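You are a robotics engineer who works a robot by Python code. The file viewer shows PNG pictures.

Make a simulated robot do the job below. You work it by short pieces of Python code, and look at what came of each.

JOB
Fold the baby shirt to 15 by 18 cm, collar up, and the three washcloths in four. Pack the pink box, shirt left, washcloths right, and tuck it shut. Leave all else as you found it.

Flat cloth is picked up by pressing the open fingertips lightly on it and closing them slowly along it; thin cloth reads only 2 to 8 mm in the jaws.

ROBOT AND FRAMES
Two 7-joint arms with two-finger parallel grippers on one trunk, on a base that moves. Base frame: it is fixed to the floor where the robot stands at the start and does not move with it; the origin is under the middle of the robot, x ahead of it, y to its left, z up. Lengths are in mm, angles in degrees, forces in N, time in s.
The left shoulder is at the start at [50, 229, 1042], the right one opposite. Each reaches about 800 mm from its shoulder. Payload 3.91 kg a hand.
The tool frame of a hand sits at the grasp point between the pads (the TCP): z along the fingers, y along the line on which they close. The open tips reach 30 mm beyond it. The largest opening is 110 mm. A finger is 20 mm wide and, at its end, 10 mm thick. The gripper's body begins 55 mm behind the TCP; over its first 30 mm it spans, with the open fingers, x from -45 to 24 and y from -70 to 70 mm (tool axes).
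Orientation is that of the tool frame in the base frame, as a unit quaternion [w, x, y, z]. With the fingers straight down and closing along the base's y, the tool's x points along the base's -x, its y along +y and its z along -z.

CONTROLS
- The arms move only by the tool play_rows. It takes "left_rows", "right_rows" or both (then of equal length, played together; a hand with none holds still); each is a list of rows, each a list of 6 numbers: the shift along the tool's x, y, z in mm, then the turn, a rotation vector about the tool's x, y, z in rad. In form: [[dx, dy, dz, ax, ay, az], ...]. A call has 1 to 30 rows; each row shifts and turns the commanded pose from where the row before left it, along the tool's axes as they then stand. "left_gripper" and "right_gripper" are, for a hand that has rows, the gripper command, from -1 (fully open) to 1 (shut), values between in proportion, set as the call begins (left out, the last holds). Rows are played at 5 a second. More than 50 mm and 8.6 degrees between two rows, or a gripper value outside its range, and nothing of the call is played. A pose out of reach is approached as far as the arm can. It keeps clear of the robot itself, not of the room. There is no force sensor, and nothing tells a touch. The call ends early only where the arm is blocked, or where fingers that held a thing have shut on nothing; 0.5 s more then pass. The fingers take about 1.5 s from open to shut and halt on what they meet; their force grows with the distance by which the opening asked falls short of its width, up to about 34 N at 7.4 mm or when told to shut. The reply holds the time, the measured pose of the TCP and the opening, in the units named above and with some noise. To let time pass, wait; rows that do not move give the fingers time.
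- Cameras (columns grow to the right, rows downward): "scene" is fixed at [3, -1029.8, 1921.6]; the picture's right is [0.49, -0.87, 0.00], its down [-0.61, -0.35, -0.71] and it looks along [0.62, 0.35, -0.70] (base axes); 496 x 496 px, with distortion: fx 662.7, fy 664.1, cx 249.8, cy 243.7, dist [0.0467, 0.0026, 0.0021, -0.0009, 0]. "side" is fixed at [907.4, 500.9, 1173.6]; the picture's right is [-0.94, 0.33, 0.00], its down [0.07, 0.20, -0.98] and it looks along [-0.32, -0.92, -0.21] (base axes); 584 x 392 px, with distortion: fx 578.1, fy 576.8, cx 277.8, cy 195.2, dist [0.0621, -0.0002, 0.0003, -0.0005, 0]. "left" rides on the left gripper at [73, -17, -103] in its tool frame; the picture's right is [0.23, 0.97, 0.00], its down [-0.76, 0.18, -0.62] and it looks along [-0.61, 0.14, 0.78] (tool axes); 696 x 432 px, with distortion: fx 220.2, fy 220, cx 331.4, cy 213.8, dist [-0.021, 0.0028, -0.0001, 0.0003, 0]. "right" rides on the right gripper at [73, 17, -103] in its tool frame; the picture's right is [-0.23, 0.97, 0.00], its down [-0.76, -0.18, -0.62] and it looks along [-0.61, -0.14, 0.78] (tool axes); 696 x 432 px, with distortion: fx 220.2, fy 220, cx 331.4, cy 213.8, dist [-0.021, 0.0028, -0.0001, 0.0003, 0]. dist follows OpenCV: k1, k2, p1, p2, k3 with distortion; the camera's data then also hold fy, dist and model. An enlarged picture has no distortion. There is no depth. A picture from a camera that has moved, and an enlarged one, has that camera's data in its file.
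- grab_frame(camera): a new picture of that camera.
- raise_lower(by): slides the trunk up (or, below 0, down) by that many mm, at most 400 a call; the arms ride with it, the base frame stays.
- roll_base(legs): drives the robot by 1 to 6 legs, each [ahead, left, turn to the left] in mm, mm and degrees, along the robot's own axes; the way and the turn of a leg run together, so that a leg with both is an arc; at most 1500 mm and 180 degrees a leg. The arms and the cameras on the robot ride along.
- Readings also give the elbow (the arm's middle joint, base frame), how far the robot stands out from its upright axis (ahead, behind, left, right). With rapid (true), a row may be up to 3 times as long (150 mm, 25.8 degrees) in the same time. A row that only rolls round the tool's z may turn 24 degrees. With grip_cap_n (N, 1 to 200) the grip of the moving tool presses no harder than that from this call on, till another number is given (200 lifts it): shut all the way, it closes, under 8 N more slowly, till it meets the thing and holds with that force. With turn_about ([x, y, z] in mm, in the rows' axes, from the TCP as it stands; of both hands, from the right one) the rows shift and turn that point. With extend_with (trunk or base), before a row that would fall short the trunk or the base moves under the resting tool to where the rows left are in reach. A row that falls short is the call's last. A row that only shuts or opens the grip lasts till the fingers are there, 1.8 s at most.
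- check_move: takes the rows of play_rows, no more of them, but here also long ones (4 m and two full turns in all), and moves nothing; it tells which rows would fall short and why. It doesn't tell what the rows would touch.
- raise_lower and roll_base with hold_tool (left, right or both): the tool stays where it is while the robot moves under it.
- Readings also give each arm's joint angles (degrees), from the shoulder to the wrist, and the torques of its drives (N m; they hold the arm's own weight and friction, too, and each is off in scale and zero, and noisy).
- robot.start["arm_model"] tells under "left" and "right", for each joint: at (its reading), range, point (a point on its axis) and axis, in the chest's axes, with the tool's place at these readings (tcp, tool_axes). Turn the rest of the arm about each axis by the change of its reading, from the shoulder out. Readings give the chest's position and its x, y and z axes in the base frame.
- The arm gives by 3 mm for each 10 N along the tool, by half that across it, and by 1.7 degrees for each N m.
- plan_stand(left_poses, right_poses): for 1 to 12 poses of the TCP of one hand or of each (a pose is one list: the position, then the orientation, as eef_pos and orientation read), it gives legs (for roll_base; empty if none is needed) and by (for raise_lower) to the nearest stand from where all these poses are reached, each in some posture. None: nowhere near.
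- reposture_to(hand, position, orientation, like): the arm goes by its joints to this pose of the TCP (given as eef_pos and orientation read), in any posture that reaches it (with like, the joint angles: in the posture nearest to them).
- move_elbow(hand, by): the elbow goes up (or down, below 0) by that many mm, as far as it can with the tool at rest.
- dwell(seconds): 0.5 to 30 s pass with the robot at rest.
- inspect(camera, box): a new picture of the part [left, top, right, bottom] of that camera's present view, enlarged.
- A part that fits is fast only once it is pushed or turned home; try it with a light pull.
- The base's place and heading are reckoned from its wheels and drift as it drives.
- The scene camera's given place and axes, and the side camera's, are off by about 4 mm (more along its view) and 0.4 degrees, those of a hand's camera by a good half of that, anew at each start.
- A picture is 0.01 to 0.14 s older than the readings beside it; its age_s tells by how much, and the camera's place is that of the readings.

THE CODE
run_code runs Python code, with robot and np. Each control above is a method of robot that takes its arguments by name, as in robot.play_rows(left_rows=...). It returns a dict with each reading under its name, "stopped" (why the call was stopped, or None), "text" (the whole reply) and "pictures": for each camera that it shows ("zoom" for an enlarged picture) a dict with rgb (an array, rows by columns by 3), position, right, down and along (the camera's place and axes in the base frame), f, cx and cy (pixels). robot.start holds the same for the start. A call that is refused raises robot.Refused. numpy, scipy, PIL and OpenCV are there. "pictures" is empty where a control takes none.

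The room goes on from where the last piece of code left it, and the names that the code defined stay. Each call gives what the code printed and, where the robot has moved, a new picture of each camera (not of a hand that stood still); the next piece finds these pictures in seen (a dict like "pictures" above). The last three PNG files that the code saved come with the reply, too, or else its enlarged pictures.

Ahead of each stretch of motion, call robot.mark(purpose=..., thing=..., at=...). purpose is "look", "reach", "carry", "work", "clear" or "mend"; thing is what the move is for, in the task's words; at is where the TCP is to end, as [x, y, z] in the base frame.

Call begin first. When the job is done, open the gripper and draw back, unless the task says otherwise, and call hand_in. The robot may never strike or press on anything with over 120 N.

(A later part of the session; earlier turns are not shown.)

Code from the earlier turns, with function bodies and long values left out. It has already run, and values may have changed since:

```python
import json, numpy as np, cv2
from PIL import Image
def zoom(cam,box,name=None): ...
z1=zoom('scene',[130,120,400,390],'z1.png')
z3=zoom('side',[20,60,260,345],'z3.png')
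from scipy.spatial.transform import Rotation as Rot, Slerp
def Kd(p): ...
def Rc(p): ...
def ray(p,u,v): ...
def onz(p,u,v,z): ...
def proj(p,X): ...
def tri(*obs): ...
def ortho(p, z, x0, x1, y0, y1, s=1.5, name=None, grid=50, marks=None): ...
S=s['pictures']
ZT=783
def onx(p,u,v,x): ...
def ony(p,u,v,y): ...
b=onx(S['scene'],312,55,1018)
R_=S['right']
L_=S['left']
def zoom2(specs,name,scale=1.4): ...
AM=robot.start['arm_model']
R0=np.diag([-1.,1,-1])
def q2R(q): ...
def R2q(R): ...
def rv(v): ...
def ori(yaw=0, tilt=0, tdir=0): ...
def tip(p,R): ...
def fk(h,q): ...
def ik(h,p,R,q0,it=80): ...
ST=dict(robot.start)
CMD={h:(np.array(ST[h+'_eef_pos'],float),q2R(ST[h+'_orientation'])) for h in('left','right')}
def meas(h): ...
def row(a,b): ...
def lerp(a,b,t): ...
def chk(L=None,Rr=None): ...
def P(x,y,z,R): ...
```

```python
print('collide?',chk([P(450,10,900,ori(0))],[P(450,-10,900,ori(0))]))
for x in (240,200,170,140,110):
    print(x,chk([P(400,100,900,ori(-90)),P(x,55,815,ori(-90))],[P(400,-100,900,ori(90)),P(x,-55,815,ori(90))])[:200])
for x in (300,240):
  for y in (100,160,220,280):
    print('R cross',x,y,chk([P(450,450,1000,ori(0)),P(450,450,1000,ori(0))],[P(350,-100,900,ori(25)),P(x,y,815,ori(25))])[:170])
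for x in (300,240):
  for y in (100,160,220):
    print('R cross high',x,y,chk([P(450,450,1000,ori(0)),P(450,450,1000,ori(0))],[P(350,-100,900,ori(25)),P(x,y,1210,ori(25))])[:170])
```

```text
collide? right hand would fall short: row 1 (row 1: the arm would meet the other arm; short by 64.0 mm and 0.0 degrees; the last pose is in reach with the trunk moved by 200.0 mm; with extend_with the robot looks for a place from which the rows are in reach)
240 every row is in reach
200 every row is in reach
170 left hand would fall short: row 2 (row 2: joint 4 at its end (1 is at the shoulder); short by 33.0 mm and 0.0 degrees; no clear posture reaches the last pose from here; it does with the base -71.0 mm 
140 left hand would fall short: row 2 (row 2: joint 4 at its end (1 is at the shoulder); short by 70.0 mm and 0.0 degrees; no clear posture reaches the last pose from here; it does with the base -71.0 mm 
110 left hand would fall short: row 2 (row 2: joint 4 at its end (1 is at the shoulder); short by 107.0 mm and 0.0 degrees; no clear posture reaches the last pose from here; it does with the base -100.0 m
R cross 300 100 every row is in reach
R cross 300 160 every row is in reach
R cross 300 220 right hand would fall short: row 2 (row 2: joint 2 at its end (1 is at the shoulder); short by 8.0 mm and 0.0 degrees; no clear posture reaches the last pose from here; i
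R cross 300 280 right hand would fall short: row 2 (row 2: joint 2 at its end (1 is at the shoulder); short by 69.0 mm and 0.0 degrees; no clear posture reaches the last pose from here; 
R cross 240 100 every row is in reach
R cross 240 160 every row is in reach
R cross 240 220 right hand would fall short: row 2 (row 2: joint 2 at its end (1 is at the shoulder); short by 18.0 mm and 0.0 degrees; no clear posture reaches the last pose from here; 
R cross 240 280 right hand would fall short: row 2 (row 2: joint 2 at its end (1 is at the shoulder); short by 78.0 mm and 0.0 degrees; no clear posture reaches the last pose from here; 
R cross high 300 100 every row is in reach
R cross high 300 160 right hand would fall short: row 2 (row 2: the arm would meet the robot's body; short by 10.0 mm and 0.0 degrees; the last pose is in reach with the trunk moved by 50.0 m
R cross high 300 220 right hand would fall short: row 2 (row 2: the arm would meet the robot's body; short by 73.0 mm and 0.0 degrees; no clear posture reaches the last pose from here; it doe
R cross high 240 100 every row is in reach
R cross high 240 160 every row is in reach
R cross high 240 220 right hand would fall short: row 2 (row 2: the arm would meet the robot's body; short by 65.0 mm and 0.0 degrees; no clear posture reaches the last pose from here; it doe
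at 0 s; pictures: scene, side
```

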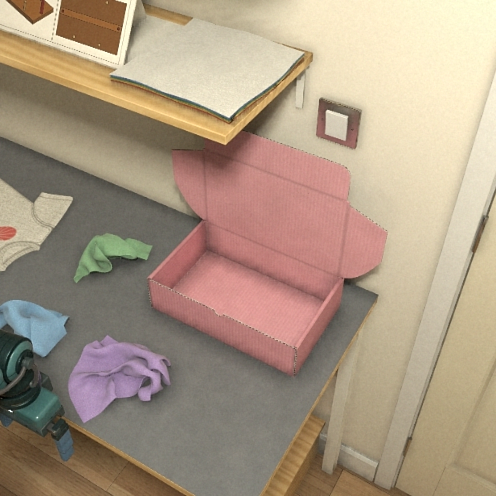

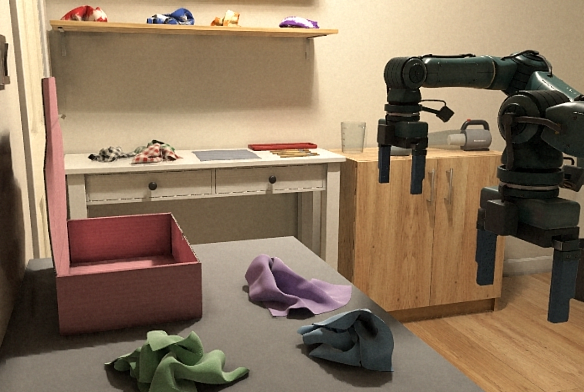

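```python
def short(t): return t[:190]
for tn in (10,25):
  for yawfar in (0,180):
    for xn in (300,360):
      L=[P(xn-20,300,930,ori(0,tn,0))]+[P(xn-10,y,z,ori(0,tn,0)) for y,z in((168,815),(80,900),(0,920),(-80,900),(-168,820))]
      Rr=[P(xn+130,-100,930,ori(yawfar*.9))]+[P(xn+110,y,z,ori(yawfar*.99)) for y,z in((168,815),(80,900),(0,920),(-80,900),(-168,820))]
      print(tn,yawfar,xn,short(chk(L,Rr)))
```

```text
10 0 300 left hand would fall short: row 1, 2, 3 (row 1: joint 4 at its end (1 is at the shoulder); short by 21.0 mm and 1.0 degrees; another posture of the arm reaches the last pose; with extend_wit
10 0 360 every row is in reach
10 180 300 left hand would fall short: row 1, 2, 3 (row 1: joint 4 at its end (1 is at the shoulder); short by 19.0 mm and 1.0 degrees; another posture of the arm reaches the last pose; with extend_wit
10 180 360 every row is in reach
25 0 300 left hand would fall short: row 1, 2, 3, 4 (row 1: joint 4 at its end (1 is at the shoulder); short by 109.0 mm and 8.0 degrees; another posture of the arm reaches the last pose; with extend
25 0 360 left hand would fall short: row 2, 3 (row 2: joint 4 at its end (1 is at the shoulder); short by 166.0 mm and 0.0 degrees; another posture of the arm reaches the last pose; with extend_with 
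25 180 300 left hand would fall short: row 1, 2, 3, 4 (row 1: joint 4 at its end (1 is at the shoulder); short by 109.0 mm and 8.0 degrees; another posture of the arm reaches the last pose; with extend
25 180 360 left hand would fall short: row 2, 3 (row 2: joint 4 at its end (1 is at the shoulder); short by 166.0 mm and 0.0 degrees; another posture of the arm reaches the last pose; with extend_with
at 0 s; pictures: scene, side
```

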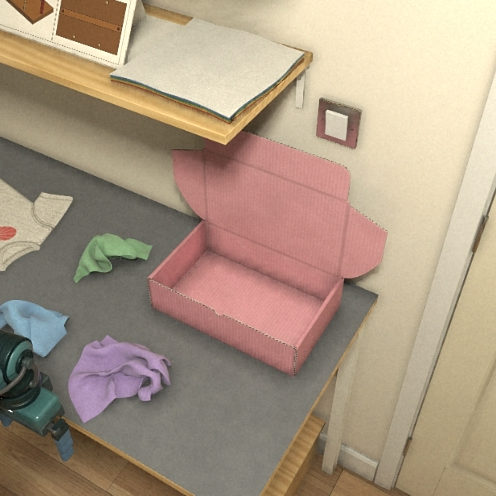

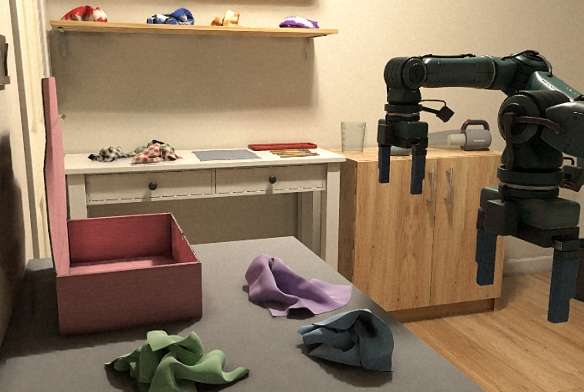

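```python
from scipy.interpolate import PchipInterpolator
PICS={}
def upd(r,reset=False):
    global ST
    ST={**ST,**{k:v for k,v in r.items() if k!='pictures'}}
    PICS.update(r.get('pictures',{}))
    if reset:
        for h in CMD: CMD[h]=meas(h)
    if r.get('stopped'): print('STOPPED:',r['stopped'])
    return r
def rep(hs=('left','right'),tq=False):
    for h in hs:
        p,R=meas(h);e=p-CMD[h][0];a=np.degrees(Rot.from_matrix(R@CMD[h][1].T).magnitude())
        print(h,'t',ST['t'],'tcp',p,'tip',(p+30*R[:,2]).round(1),'err',e.round(1),round(a,1),'w',ST[h+'_grip_width'],'elb',np.round(ST[h+'_elbow']),'q',np.round(ST[h+'_joint angles']).astype(int), ST[h+'_joint torques'] if tq else '')
def plan(Ws,v=35,vr=7,ease=2,n=None):
    hs=list(Ws);K=max(len(Ws[h]) for h in hs)
    W={h:[CMD[h]]+list(Ws[h])+[Ws[h][-1]]*(K-len(Ws[h])) for h in hs}
    vv=np.broadcast_to(v,(K,))
    d=[max(max(np.linalg.norm(W[h][i+1][0]-W[h][i][0])/vv[i],np.degrees(Rot.from_matrix(W[h][i][1].T@W[h][i+1][1]).magnitude())/vr) for h in hs)+1e-3 for i in range(K)]
    s=np.r_[0,np.cumsum(d)]
    N=n or max(1,int(np.ceil(s[-1]+(ease if s[-1]>2 else 0)*.8)))
    while True:
        w=np.ones(N)
        for i in range(min(ease,N//2)): w[i]=w[-1-i]=(i+1)/(ease+1)+.1
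        t=np.cumsum(w)/w.sum()*s[-1]; t[-1]=s[-1]
        out={};ok=True
        for h in hs:
            P_=np.array([x[0] for x in W[h]])
            if K>1:
                f=PchipInterpolator(s,P_); ps=f(t)
            else: ps=P_[0]+(P_[1]-P_[0])*(t/s[-1])[:,None]
            Rs=Slerp(s,Rot.from_matrix([x[1] for x in W[h]]))(np.clip(t,0,s[-1])).as_matrix()
            out[h]=list(zip(ps,Rs));c=CMD[h]
            for x in out[h]:
                r=row(c,x);c=x
                if np.linalg.norm(r[:3])>49 or np.degrees(np.linalg.norm(r[3:]))>8.4: ok=False
        if ok: return out
        N+=1
def g_of(w): return float(np.clip(1-2*w/110.,-1,1))
def play(poses,gl=None,gr=None,**kw):
    N=len(next(iter(poses.values())));r=None
    nch=int(np.ceil(N/30));sz=int(np.ceil(N/nch))
    for a in range(0,N,sz):
        k=dict(kw)
        for h,Q in poses.items():
            c=CMD[h];rows=[]
            for x in Q[a:a+sz]: rows.append(row(c,x));c=x
            k[h+'_rows']=rows
            g=gl if h=='left' else gr
            if g is not None and a==0: k[h+'_gripper']=g_of(g)
        r=upd(robot.play_rows(**k))
        for h,Q in poses.items(): CMD[h]=Q[a:a+sz][-1]
        if r.get('stopped'):
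            print(r['text'][:600])
            for h in poses: CMD[h]=meas(h)
            raise RuntimeError('stopped')
    return r
def mk(L,R): return {h:(W if isinstance(W,list) else [W]) for h,W in(('left',L),('right',R)) if W is not None}
def test(L=None,R=None,v=35,**k):
    po=plan(mk(L,R),v=v);N=len(next(iter(po.values())))
    idx=sorted(set(np.linspace(0,N-1,min(N,30)).round().astype(int)))
    return chk(*[[po[h][i] for i in idx] if h in po else None for h in('left','right')])
def go(L=None,R=None,v=35,vr=7,gl=None,gr=None,ease=2,n=None,check=True,quiet=False,**kw):
    if check:
        t=test(L,R,v=v)
        if 'every row is in reach' not in t:
            print(t); raise RuntimeError('not in reach')
    po=plan(mk(L,R),v=v,vr=vr,ease=ease,n=n)
    r=play(po,gl,gr,**kw)
    if not quiet: rep(list(po))
    return r
def grip(gl=None,gr=None,n=1,**kw):
    po={h:[CMD[h]]*n for h,g in(('left',gl),('right',gr)) if g is not None}
    return play(po,gl,gr,**kw)
def mark(p,t,at): robot.mark(purpose=p,thing=t,at=[float(round(x,1)) for x in at])
def T(x,y,z,R): return tip([x,y,z],R)
def base(): return np.array(ST['robot x, y, heading'])
def roll(dx,dy,da=0,**kw):
    r=upd(robot.roll_base(legs=[[float(dx),float(dy),float(da)]],**kw),reset=True); print('base',base(),ST['chest position']); return r
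def snap(c):
    p=robot.grab_frame(camera=c)['pictures'][c]; PICS[c]=p; return p
mark('reach','baby shirt',[636,113,933])
roll(215,147)
rep()
```

```text
base [ 2.068e+02  1.477e+02 -1.000e-01] [205.8, 148.9, 1042.6]
left t 2.1 tcp [622.4 111.2 933. ] tip [622.5 111.3 903. ] err [0. 0. 0.] 0.0 w 110.0 elb [ 564.  403. 1082.] q [ 97   8 -84  90  97 -97  83] 
right t 2.1 tcp [ 520.3 -335.4  984.7] tip [ 520.2 -335.6  954.7] err [0. 0. 0.] 0.0 w 110.0 elb [ 222. -362. 1169.] q [ 23 116 -18 108 114 -90   9]
at 2 s; pictures: scene, right, left, side
```

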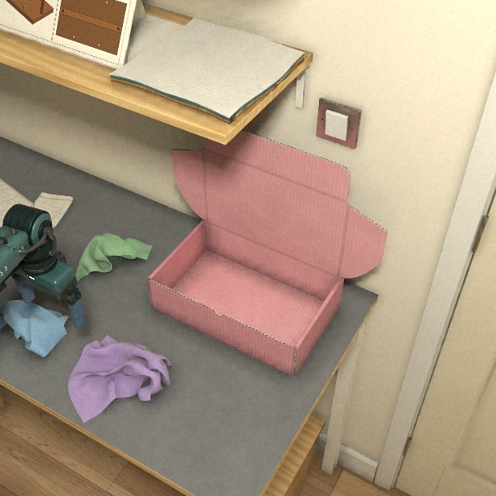

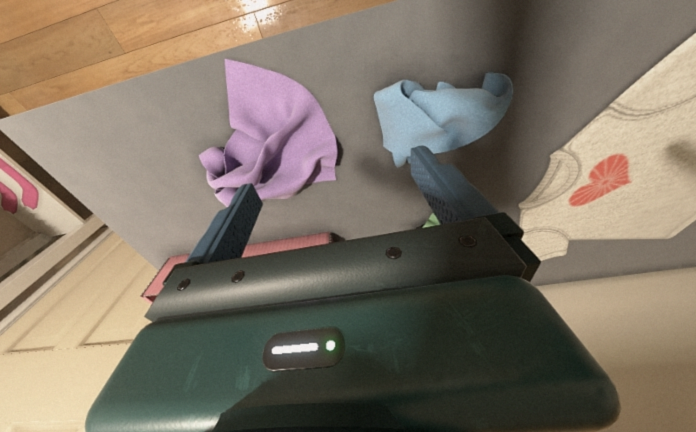

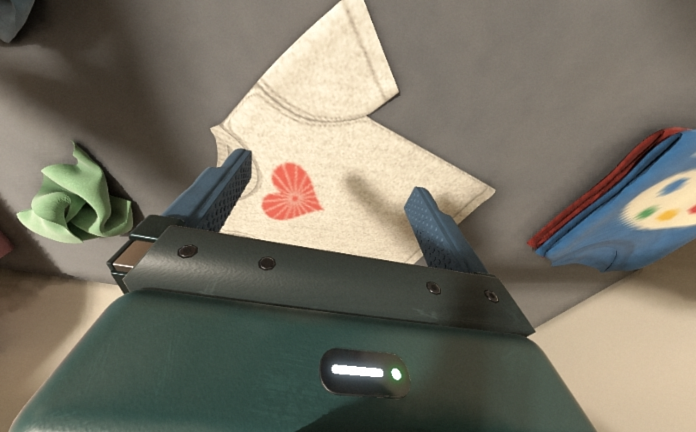

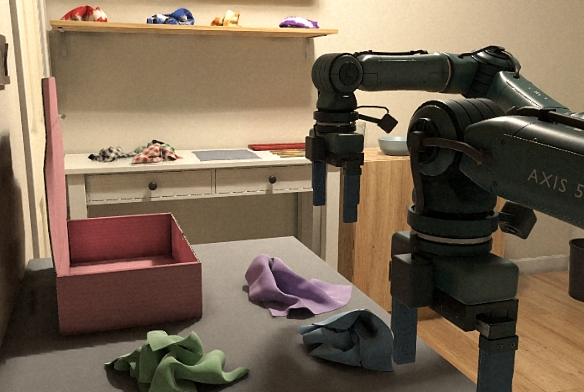

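```python
print(seen['left'].keys())
L1=snap('left');R1=snap('right')
def orthoz(cam,z,x0,x1,y0,y1,s=2,name=None,grid=50,marks=None,pad=4):
    # rectified view from an enlarged picture
    p=snap(cam);H,W=p['rgb'].shape[:2]
    g=np.array([[x,y,z] for x in np.linspace(x0,x1,12) for y in np.linspace(y0,y1,12)])
    uv=proj(p,g);uv=uv[uv[:,0]>-5000]
    b=[int(max(0,uv[:,0].min()-pad)),int(max(0,uv[:,1].min()-pad)),int(min(W,uv[:,0].max()+pad)),int(min(H,uv[:,1].max()+pad))]
    zp=zoom(cam,b); ortho(zp,z,x0,x1,y0,y1,s,name,grid,marks); return zp
zl=orthoz('left',ZT,480,960,-80,420,2,'o1.png')
zr=orthoz('right',ZT,480,960,-80,420,2,'o2.png')
KEEP={}
KEEP['purple_r']=zoom('right',[170,45,360,215]);KEEP['blue_r']=zoom('right',[360,60,525,180]);KEEP['green_l']=zoom('left',[5,130,150,250])
Image.fromarray(np.vstack([np.hstack([KEEP['purple_r']['rgb'],KEEP['blue_r']['rgb']]),np.hstack([KEEP['green_l']['rgb'],zoom('left',[330,60,520,240])['rgb']])])).save('z3.png')
```

```text
dict_keys(['position', 'right', 'down', 'along', 'f', 'cx', 'cy', 'fy', 'dist', 'model', 'age_s', 'rgb'])
at 2 s; pictures: o1.png, o2.png, z3.png
```

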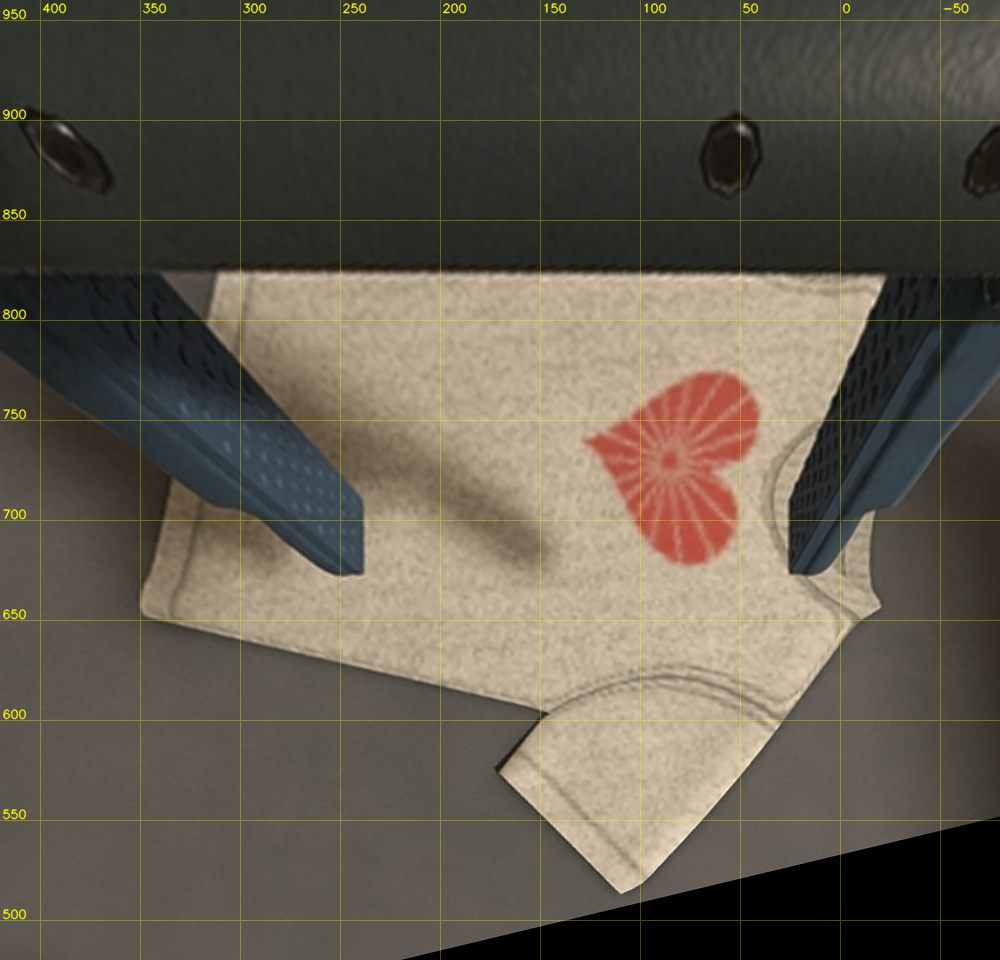

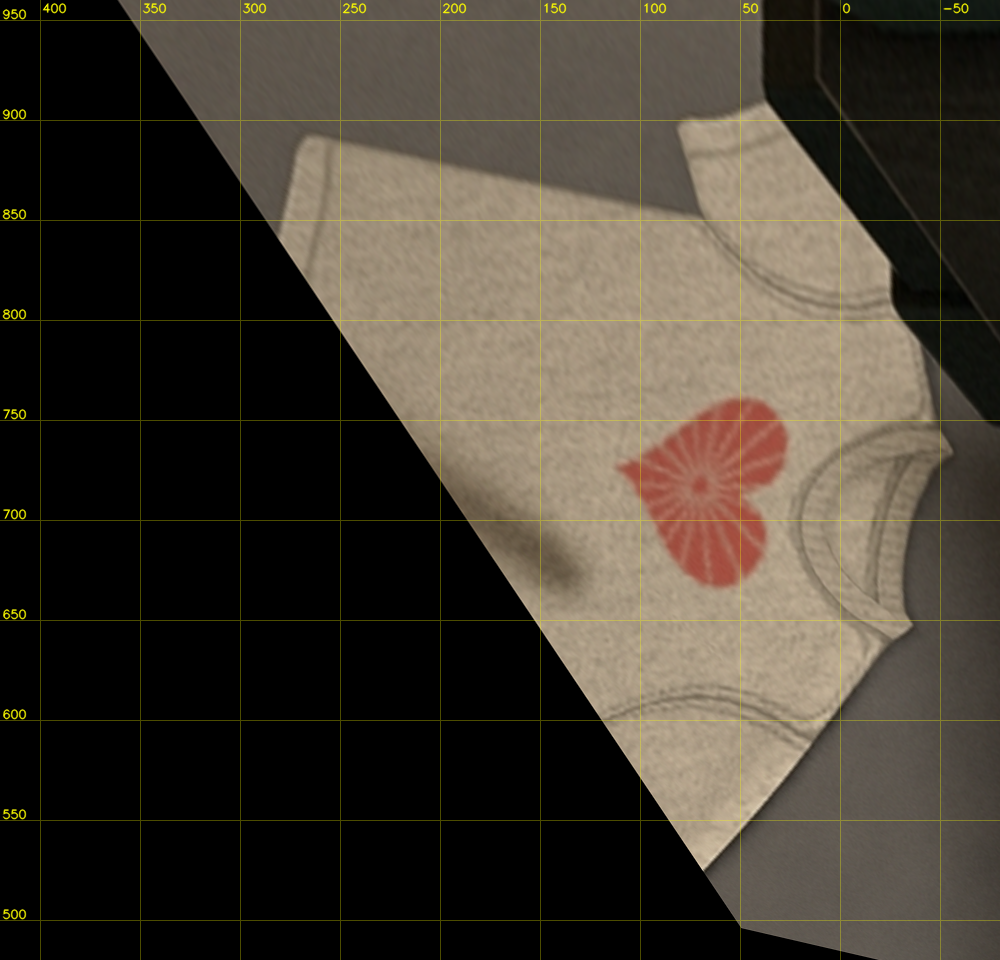

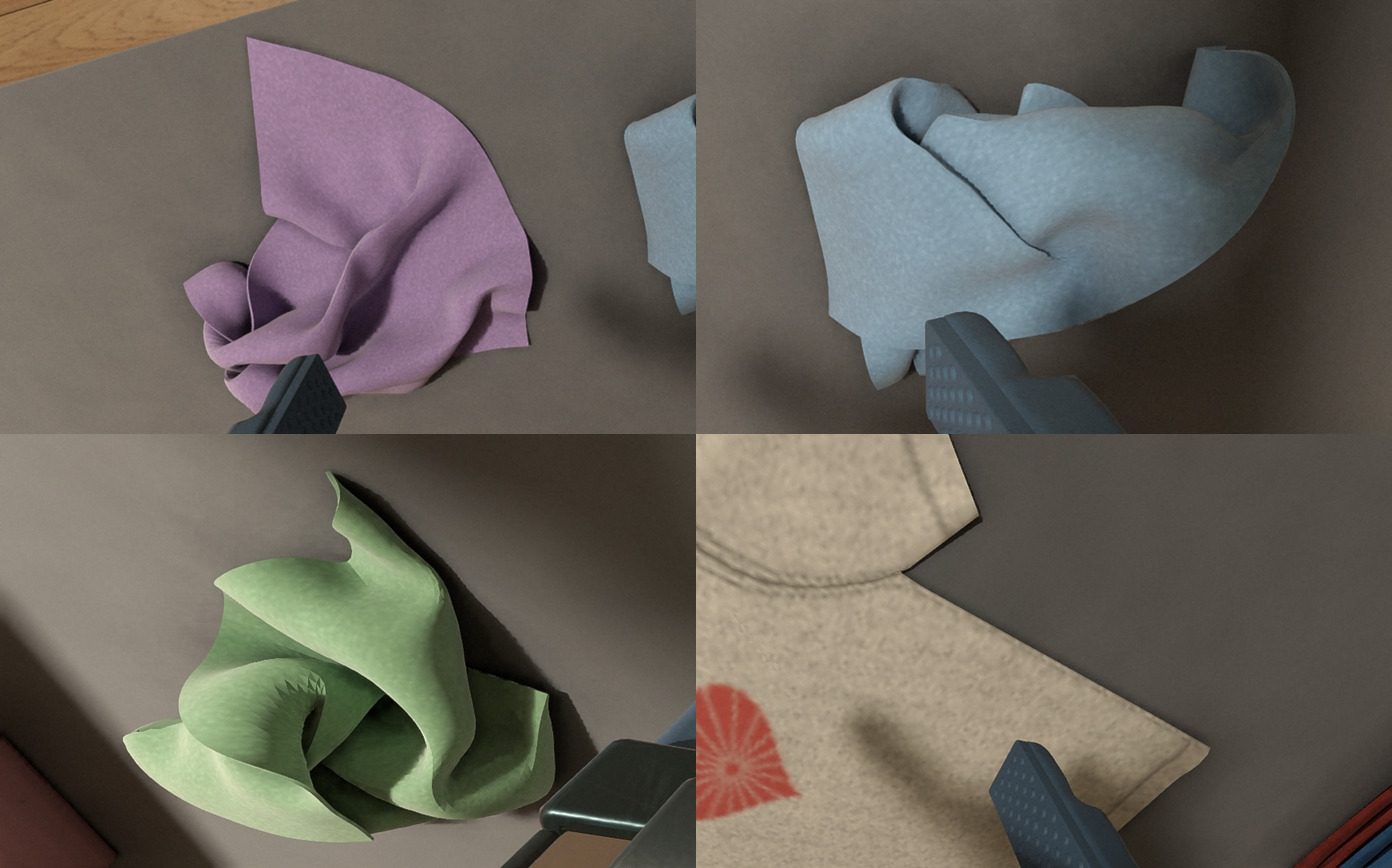

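```python
mark('reach','baby shirt',[550,105,865])
go(L=[T(650,250,915,ori(-60)),T(674,329,835,ori(-103))],R=[T(540,-60,925,ori(50)),T(550,105,835,ori(77))],v=42,gl=32,gr=32)
```

```text
left t 8.4 tcp [674.3 329.6 864.9] tip [674.3 329.6 834.9] err [ 0.3  0.6 -0.1] 0.1 w 31.8 elb [ 499.  572. 1027.] q [ 86  42 -82 101  88 -96 -45] 
right t 8.4 tcp [550.5 105.1 865.7] tip [550.5 105.1 835.7] err [0.5 0.1 0.7] 0.1 w 32.5 elb [ 545. -195. 1055.] q [ 93  25 -90 118  93 -90  16]
at 8 s; pictures: scene, right, left, side
```

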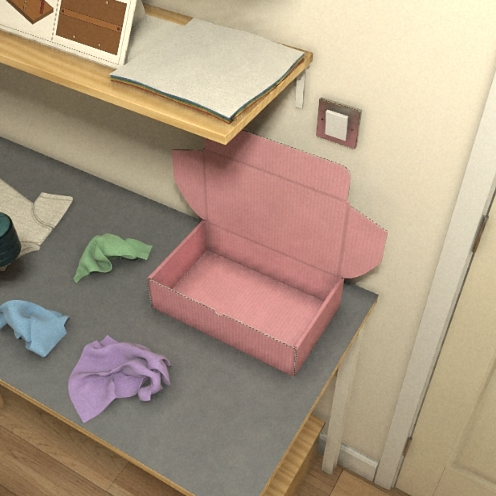

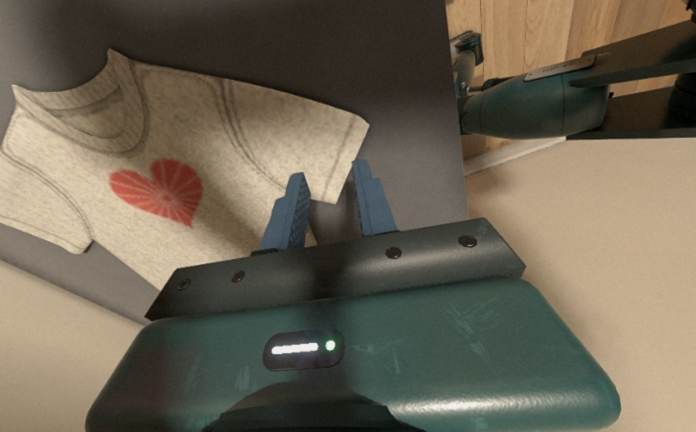

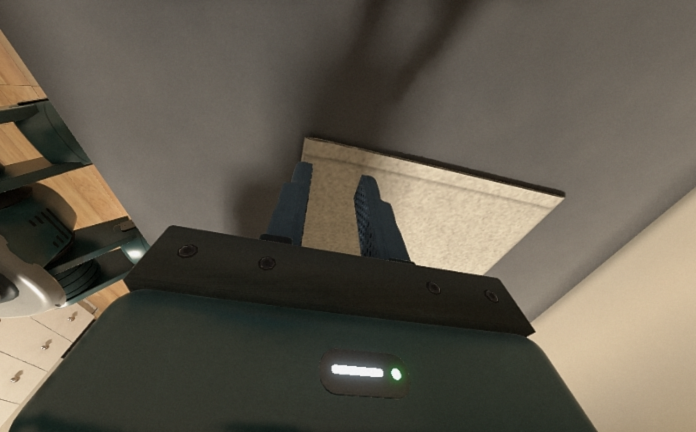

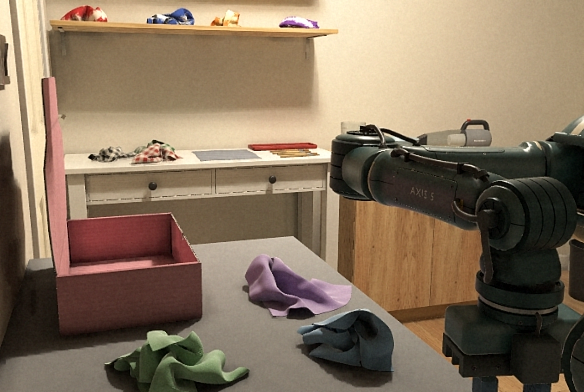

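```python
def fingers(h,w=None,z=None,pose=None):
    p,R=pose or meas(h); w=ST[h+'_grip_width'] if w is None else w
    out=[]
    for sg in(1,-1):
        Q=np.array([p+R@np.array([a,sg*(w/2+b),30]) for a,b in((10,0),(10,10),(-10,10),(-10,0))])
        if z is not None: Q[:,2]=z
        out.append(Q)
    return out
def draw(p,polys,col=(255,0,0),im=None):
    im=p['rgb'].copy() if im is None else im
    for Q in polys: cv2.polylines(im,[(proj(p,Q)*16).round().astype(np.int32)],True,col,1,cv2.LINE_AA,4)
    return im
def handzoom(h,box=None,z=None):
    box=box or ([235,95,425,215] if h=='right' else [245,105,435,225])
    p=zoom(h,box); im=draw(p,fingers(h),(0,255,0))
    if z: im=draw(p,fingers(h,z=z),(255,0,0),im)
    return p,im
zR,a=handzoom('right',z=ZT+3);zL,b=handzoom('left',z=ZT+3)
Image.fromarray(np.hstack([b,a])).save('z3.png')
zl=orthoz('left',ZT+2,600,940,230,400,3,'o1.png')
zr=orthoz('right',ZT+2,480,940,-80,230,2,'o2.png')
```

```text
at 8 s; pictures: z3.png, o1.png, o2.png
```

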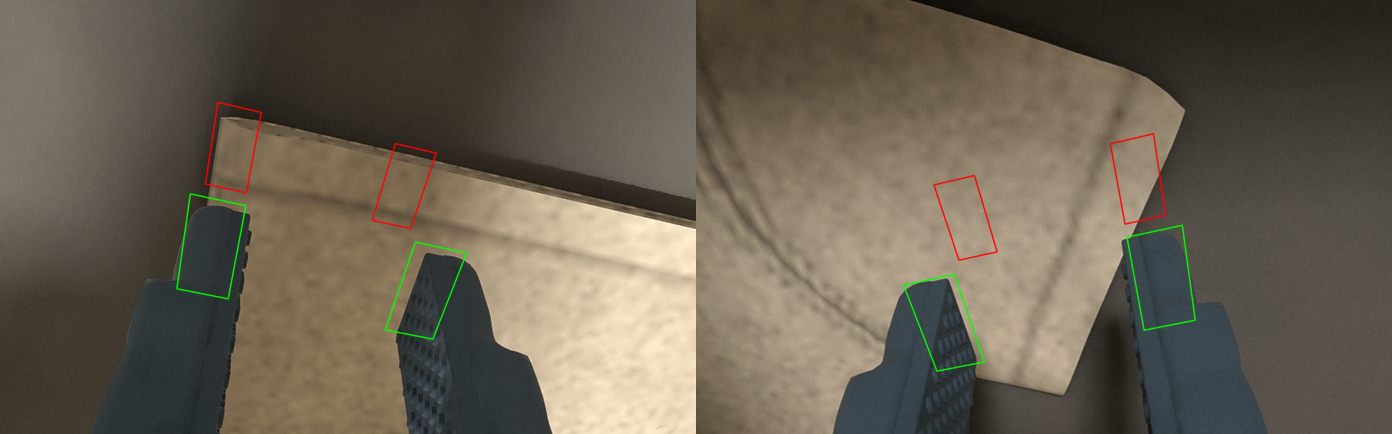

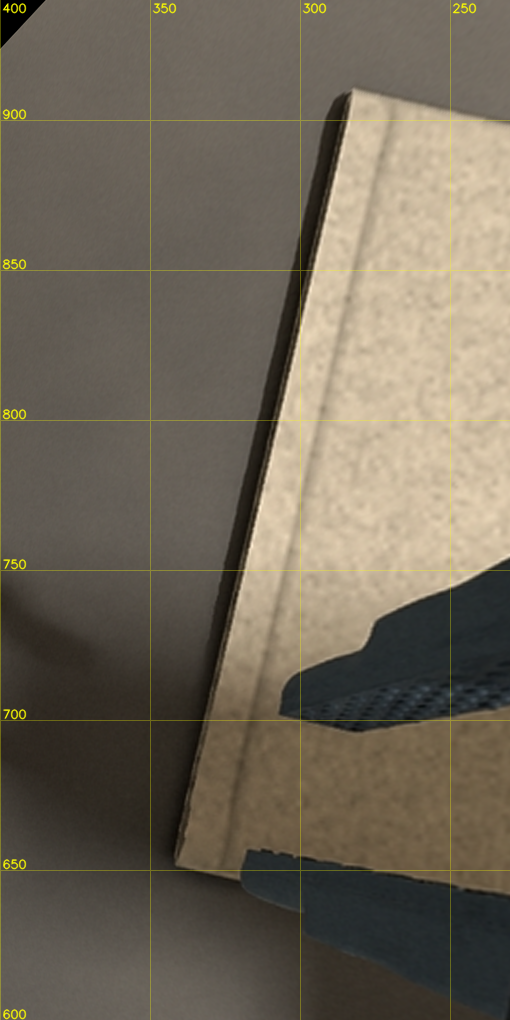

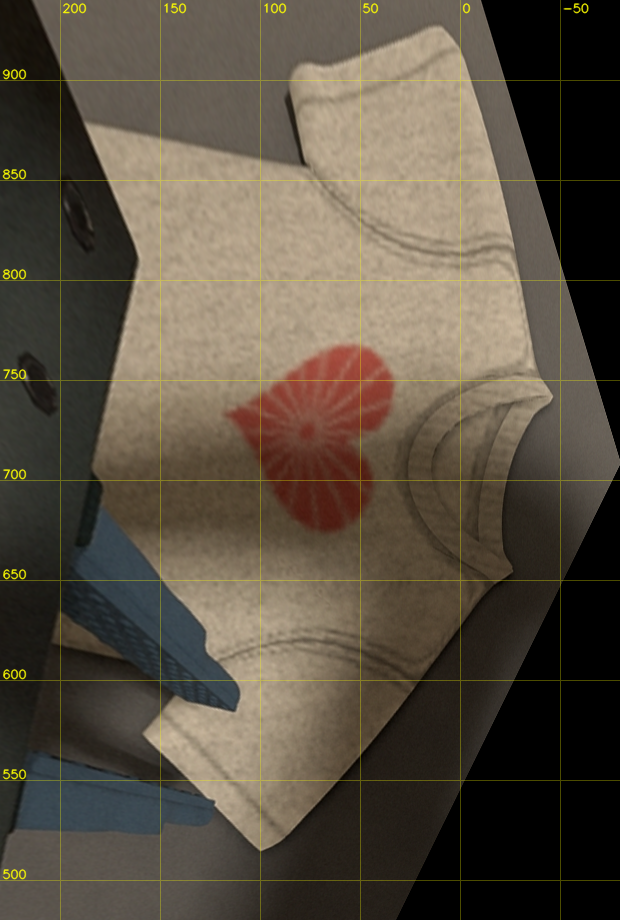

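```python
def readings(n=6):
    out={h:[] for h in CMD};tq={h:[] for h in CMD}
    for i in range(n):
        r=robot.grab_frame(camera='side')
        if 'left_eef_pos' not in r: print(r.keys()); return None
        for h in CMD: out[h].append(r[h+'_eef_pos']);tq[h].append(r[h+'_joint torques'])
    return {h:(np.mean(out[h],0).round(2),np.mean(tq[h],0).round(2),np.std(tq[h],0).round(2)) for h in CMD}
print(readings())
go(L=[T(676.5,324,810,ori(-103)),T(676.5,324,790,ori(-103))],R=[T(551.5,94,810,ori(77)),T(551.5,94,790,ori(77))],v=[14,7],quiet=True)
rep(tq=True)
print(readings())
zR,a=handzoom('right');zL,b=handzoom('left')
Image.fromarray(np.hstack([b,a])).save('z3.png')
```

```text
dict_keys(['stopped', 'text', 'taken', 'pictures'])
None
left t 10.3 tcp [676.7 324.1 819.7] tip [676.7 324.1 789.7] err [ 0.2  0.1 -0.3] 0.1 w 31.8 elb [ 501.  567. 1007.] q [ 81  41 -84 100  84 -91 -45] [13.18, 0.16, 5.63, 0.49, -0.23, 0.1, -0.05]
right t 10.3 tcp [551.6  94.7 820.6] tip [551.6  94.7 790.6] err [0.1 0.7 0.6] 0.1 w 32.5 elb [ 540. -205. 1030.] q [ 88  27 -94 119  86 -87  15] [12.14, 0.53, 5.63, 0.46, -0.03, -0.01, -0.06]
dict_keys(['stopped', 'text', 'taken', 'pictures'])
None
at 10 s; pictures: scene, right, left, side, z3.png
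```

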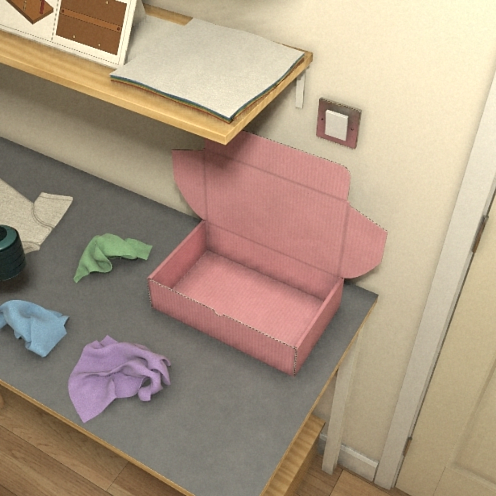

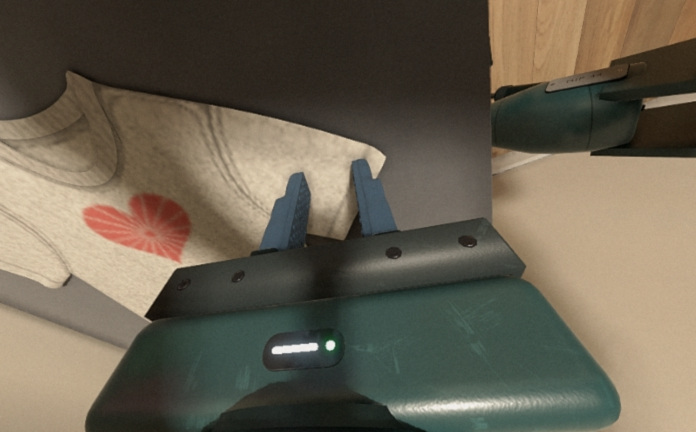

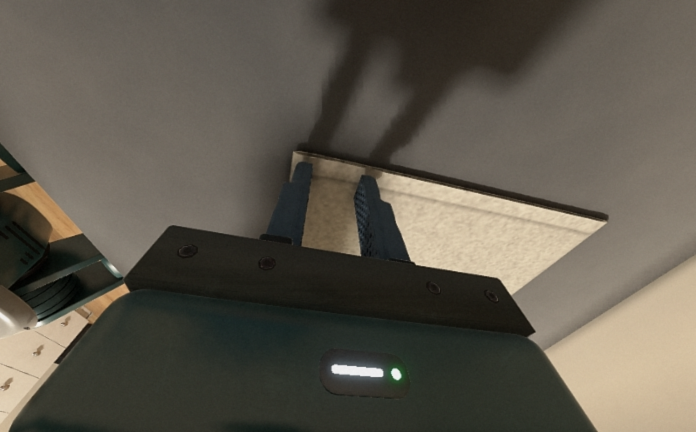

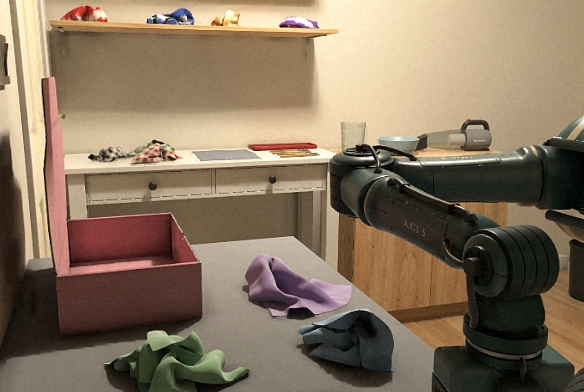

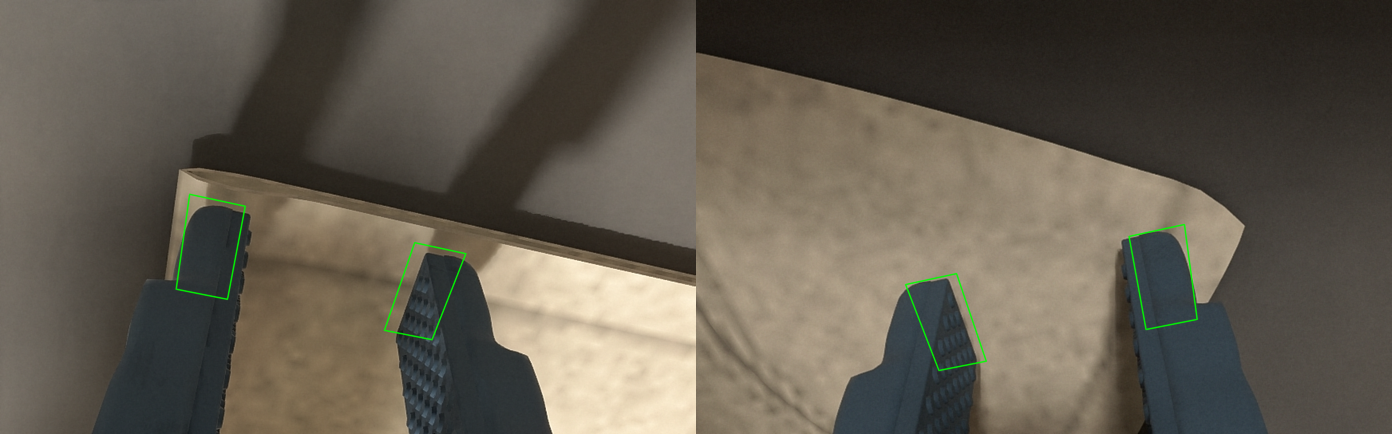

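```python
def Jac(h):
    p,R,pts,axs=fk(h,ST[h+'_joint angles'])
    C=np.array(ST['chest axes']).T
    return (np.cross(axs,p+30*R[:,2]-pts)@C.T)/1000.
def dF(h,t0):
    J=Jac(h);d=np.array(ST[h+'_joint torques'])-t0
    return -np.linalg.lstsq(J[:6],d[:6],rcond=None)[0]   # force on the tool
def dFz(h,t0):
    J=Jac(h)[:6,2];d=(np.array(ST[h+'_joint torques'])-t0)[:6]
    return float(-J@d/(J@J))
def shift(h,d): return (CMD[h][0]+np.array(d,float),CMD[h][1])
t0={h:np.array(ST[h+'_joint torques']) for h in CMD}
act=['left','right']
for i in range(6):
    play({h:[shift(h,[0,0,-2.5])] for h in act})
    for h in list(act):
        f=dFz(h,t0[h]);print(h,'cmd',round(CMD[h][0][2]-30,1),'meas',round(meas(h)[0][2]-30,1),round(f,1),dF(h,t0[h]).round(1),ST[h+'_joint torques'])
        if f>4: act.remove(h)
    if not act: break
zR,a=handzoom('right');zL,b=handzoom('left')
Image.fromarray(np.hstack([b,a])).save('z3.png')
```

```text
left cmd 787.5 meas 787.3 -1.2 [ 0.7  0.2 -1.5] [13.49, 0.14, 6.22, 0.74, -0.06, 0.1, -0.04]
right cmd 787.5 meas 788.2 0.5 [-0.1 -1.9  1.2] [12.04, -0.48, 5.44, 0.35, -0.08, 0.05, -0.05]
left cmd 785.0 meas 785.3 -0.4 [ 0.   0.8 -0.2] [13.11, -0.21, 6.03, 0.55, -0.13, 0.1, 0.07]
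right cmd 785.0 meas 785.6 0.7 [ 0.  -2.1  1.5] [11.77, -0.46, 5.56, 0.37, -0.08, 0.03, -0.04]
left cmd 782.5 meas 782.9 1.3 [1.5 0.3 0.5] [12.43, 0.1, 5.4, 1.18, -0.21, 0.1, 0.01]
right cmd 782.5 meas 783.3 -0.1 [ 0.1 -2.   0.6] [12.1, -0.48, 5.72, 0.38, -0.03, 0.03, -0.04]
left cmd 780.0 meas 782.1 3.4 [ 0.7 -0.1  3. ] [11.51, 0.41, 4.83, 0.56, -0.05, 0.15, -0.02]
right cmd 780.0 meas 782.0 3.7 [ 0.3 -1.6  4.2] [11.27, -0.54, 4.27, 0.36, 0.05, 0.03, -0.02]
left cmd 777.5 meas 781.9 6.2 [0.6 1.2 6.1] [10.41, -0.32, 3.81, 0.73, -0.09, 0.27, 0.05]
right cmd 777.5 meas 781.7 10.4 [-0.4 -3.3 11.9] [8.93, -0.75, 2.71, -0.02, -0.17, 0.3, -0.07]
at 13 s; pictures: scene, right, left, side, z3.png
```

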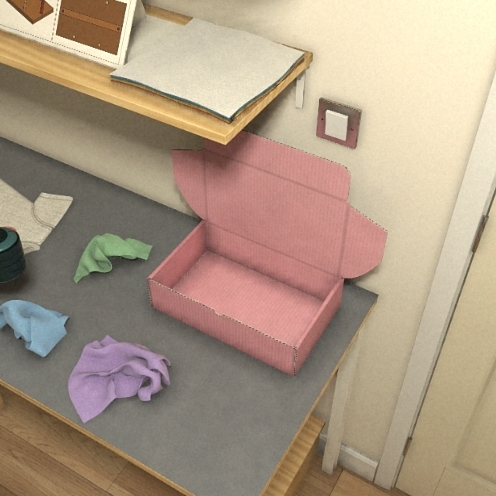

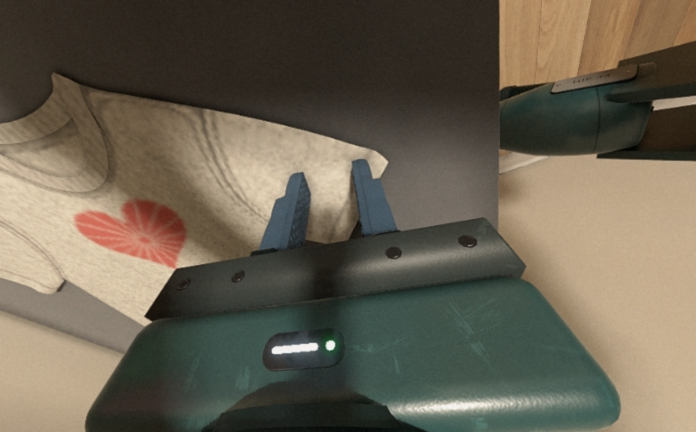

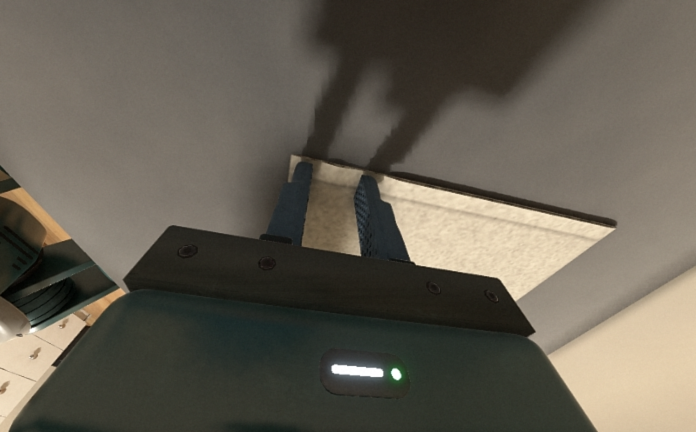

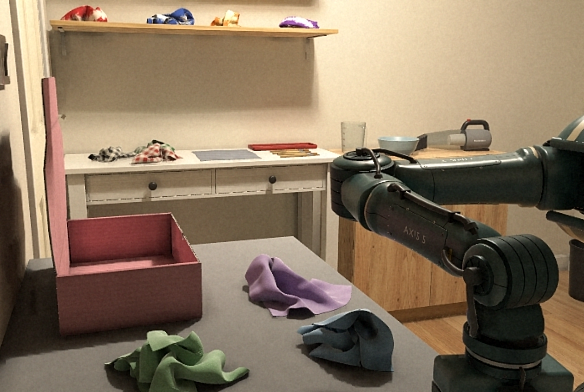

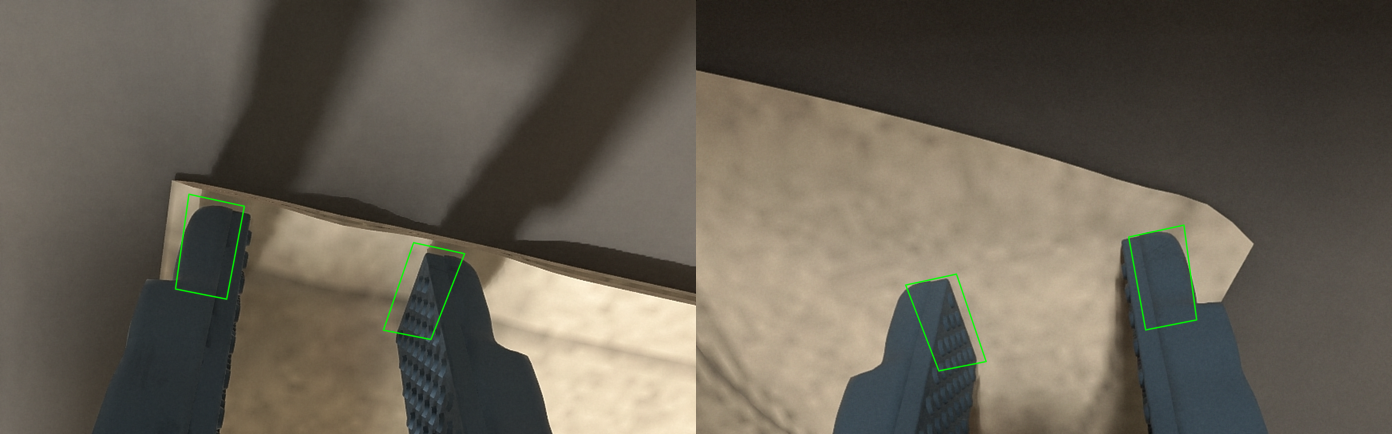

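```python
ZT=781
def setz(h,z): 
    p,R=CMD[h];p=p.copy();p[2]=z-30*R[2,2];return (p,R)
def show2(name='z3.png',**k):
    zR,a=handzoom('right',**k);zL,b=handzoom('left',**k)
    Image.fromarray(np.hstack([b,a])).save(name)
play({h:[setz(h,779.5)] for h in CMD},gl=26,gr=26)
for w in (20,14,0):
    grip(w,w); print(w,ST['t'],ST['left_grip_width'],ST['right_grip_width'])
rep(tq=True)
show2()
```

```text
20 14.8 19.7 19.4
14 15.8 13.2 13.1
0 16.8 2.2 1.9
left t 16.8 tcp [676.4 323.8 812. ] tip [676.5 323.9 782. ] err [-0.1 -0.2  2.5] 0.4 w 2.2 elb [ 500.  567. 1003.] q [ 80  41 -85 100  82 -90 -45] [10.87, 1.36, 4.4, 0.75, -0.23, -0.04, -0.01]
right t 16.8 tcp [551.6  95.3 812.2] tip [551.7  95.3 782.2] err [0.1 1.3 2.7] 0.2 w 1.9 elb [ 541. -204. 1025.] q [ 87  27 -95 119  84 -86  15] [10.72, 0.17, 4.12, 0.85, 0.2, -0.12, -0.03]
at 17 s; pictures: scene, right, left, side, z3.png
```

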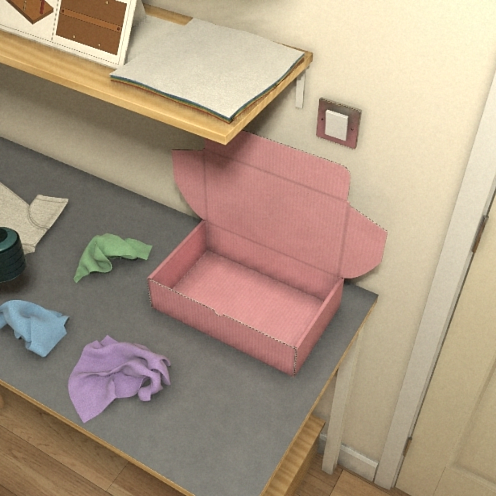

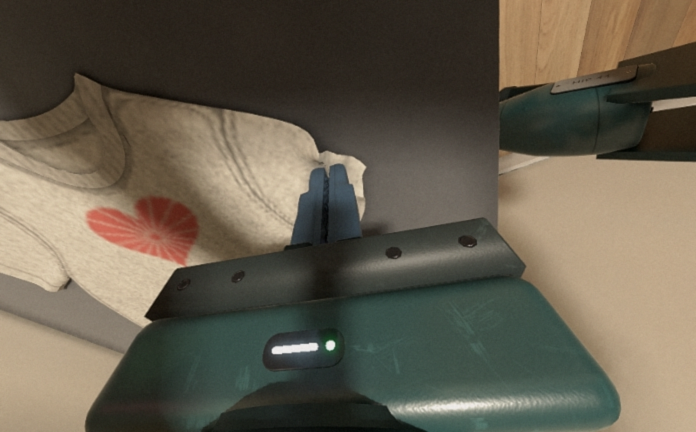

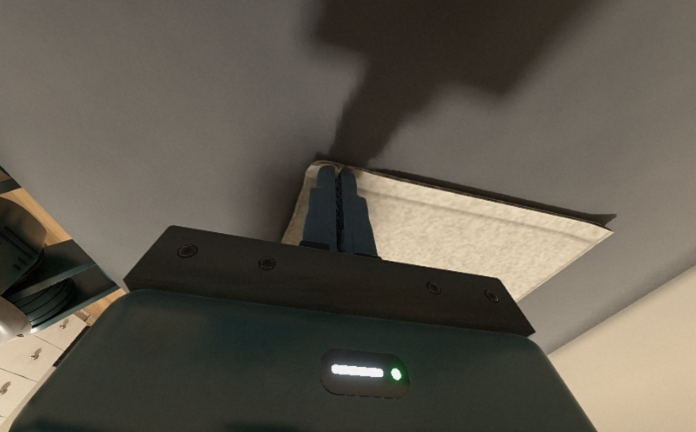

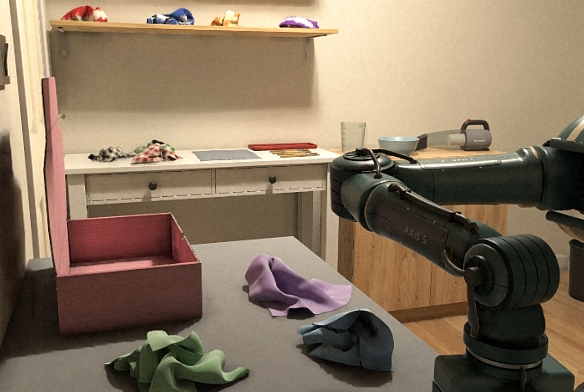

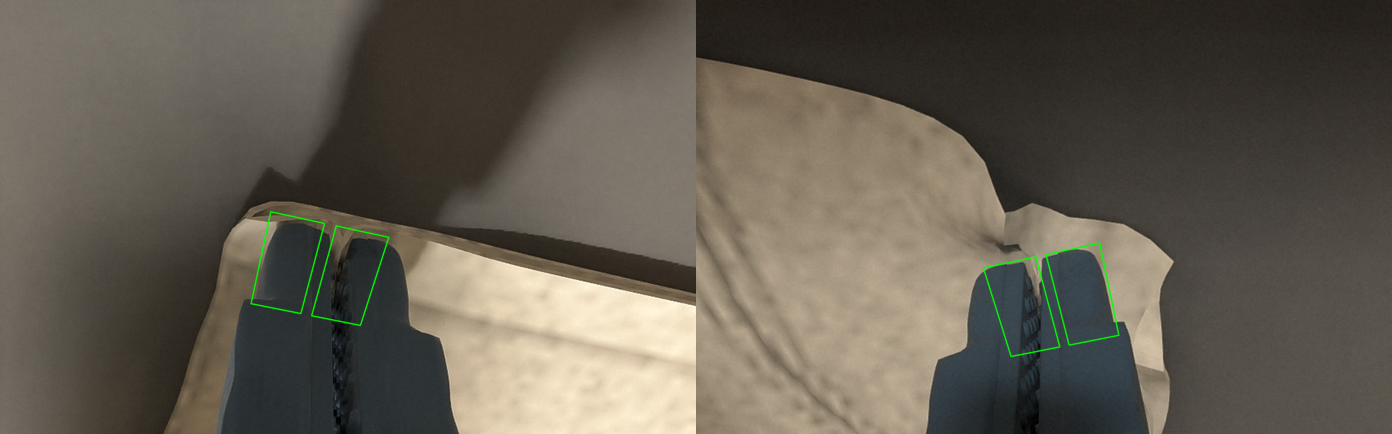

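```python
p=PICS['right']
for u,v in ((500,95),(500,148),(590,152),(640,128),(690,160),(690,65)): print((u,v),ony(p,u,v,148).round())
mark('work','baby shirt',[480,80,1210])
go(L=[T(665,324,860,ori(-100))],R=[T(552,90,880,ori(80))],v=20)
show2()
```

```text
(500, 95) [387. 148. 729.]
(500, 148) [434. 148. 813.]
(590, 152) [406. 148. 849.]
(640, 128) [378. 148. 844.]
(690, 160) [388. 148. 877.]
(690, 65) [317. 148. 803.]
left t 18.6 tcp [665.3 324.5 890.5] tip [665.3 324.5 860.5] err [0.3 0.5 0.5] 0.2 w 2.1 elb [ 499.  572. 1037.] q [ 88  42 -81 102  91 -98 -40] 
right t 18.6 tcp [551.9  91.3 910.9] tip [552.   91.4 880.9] err [-0.1  1.3  0.9] 0.2 w 1.9 elb [ 536. -209. 1078.] q [ 97  28 -86 119  99 -94  11]
at 19 s; pictures: scene, right, left, side, z3.png
```

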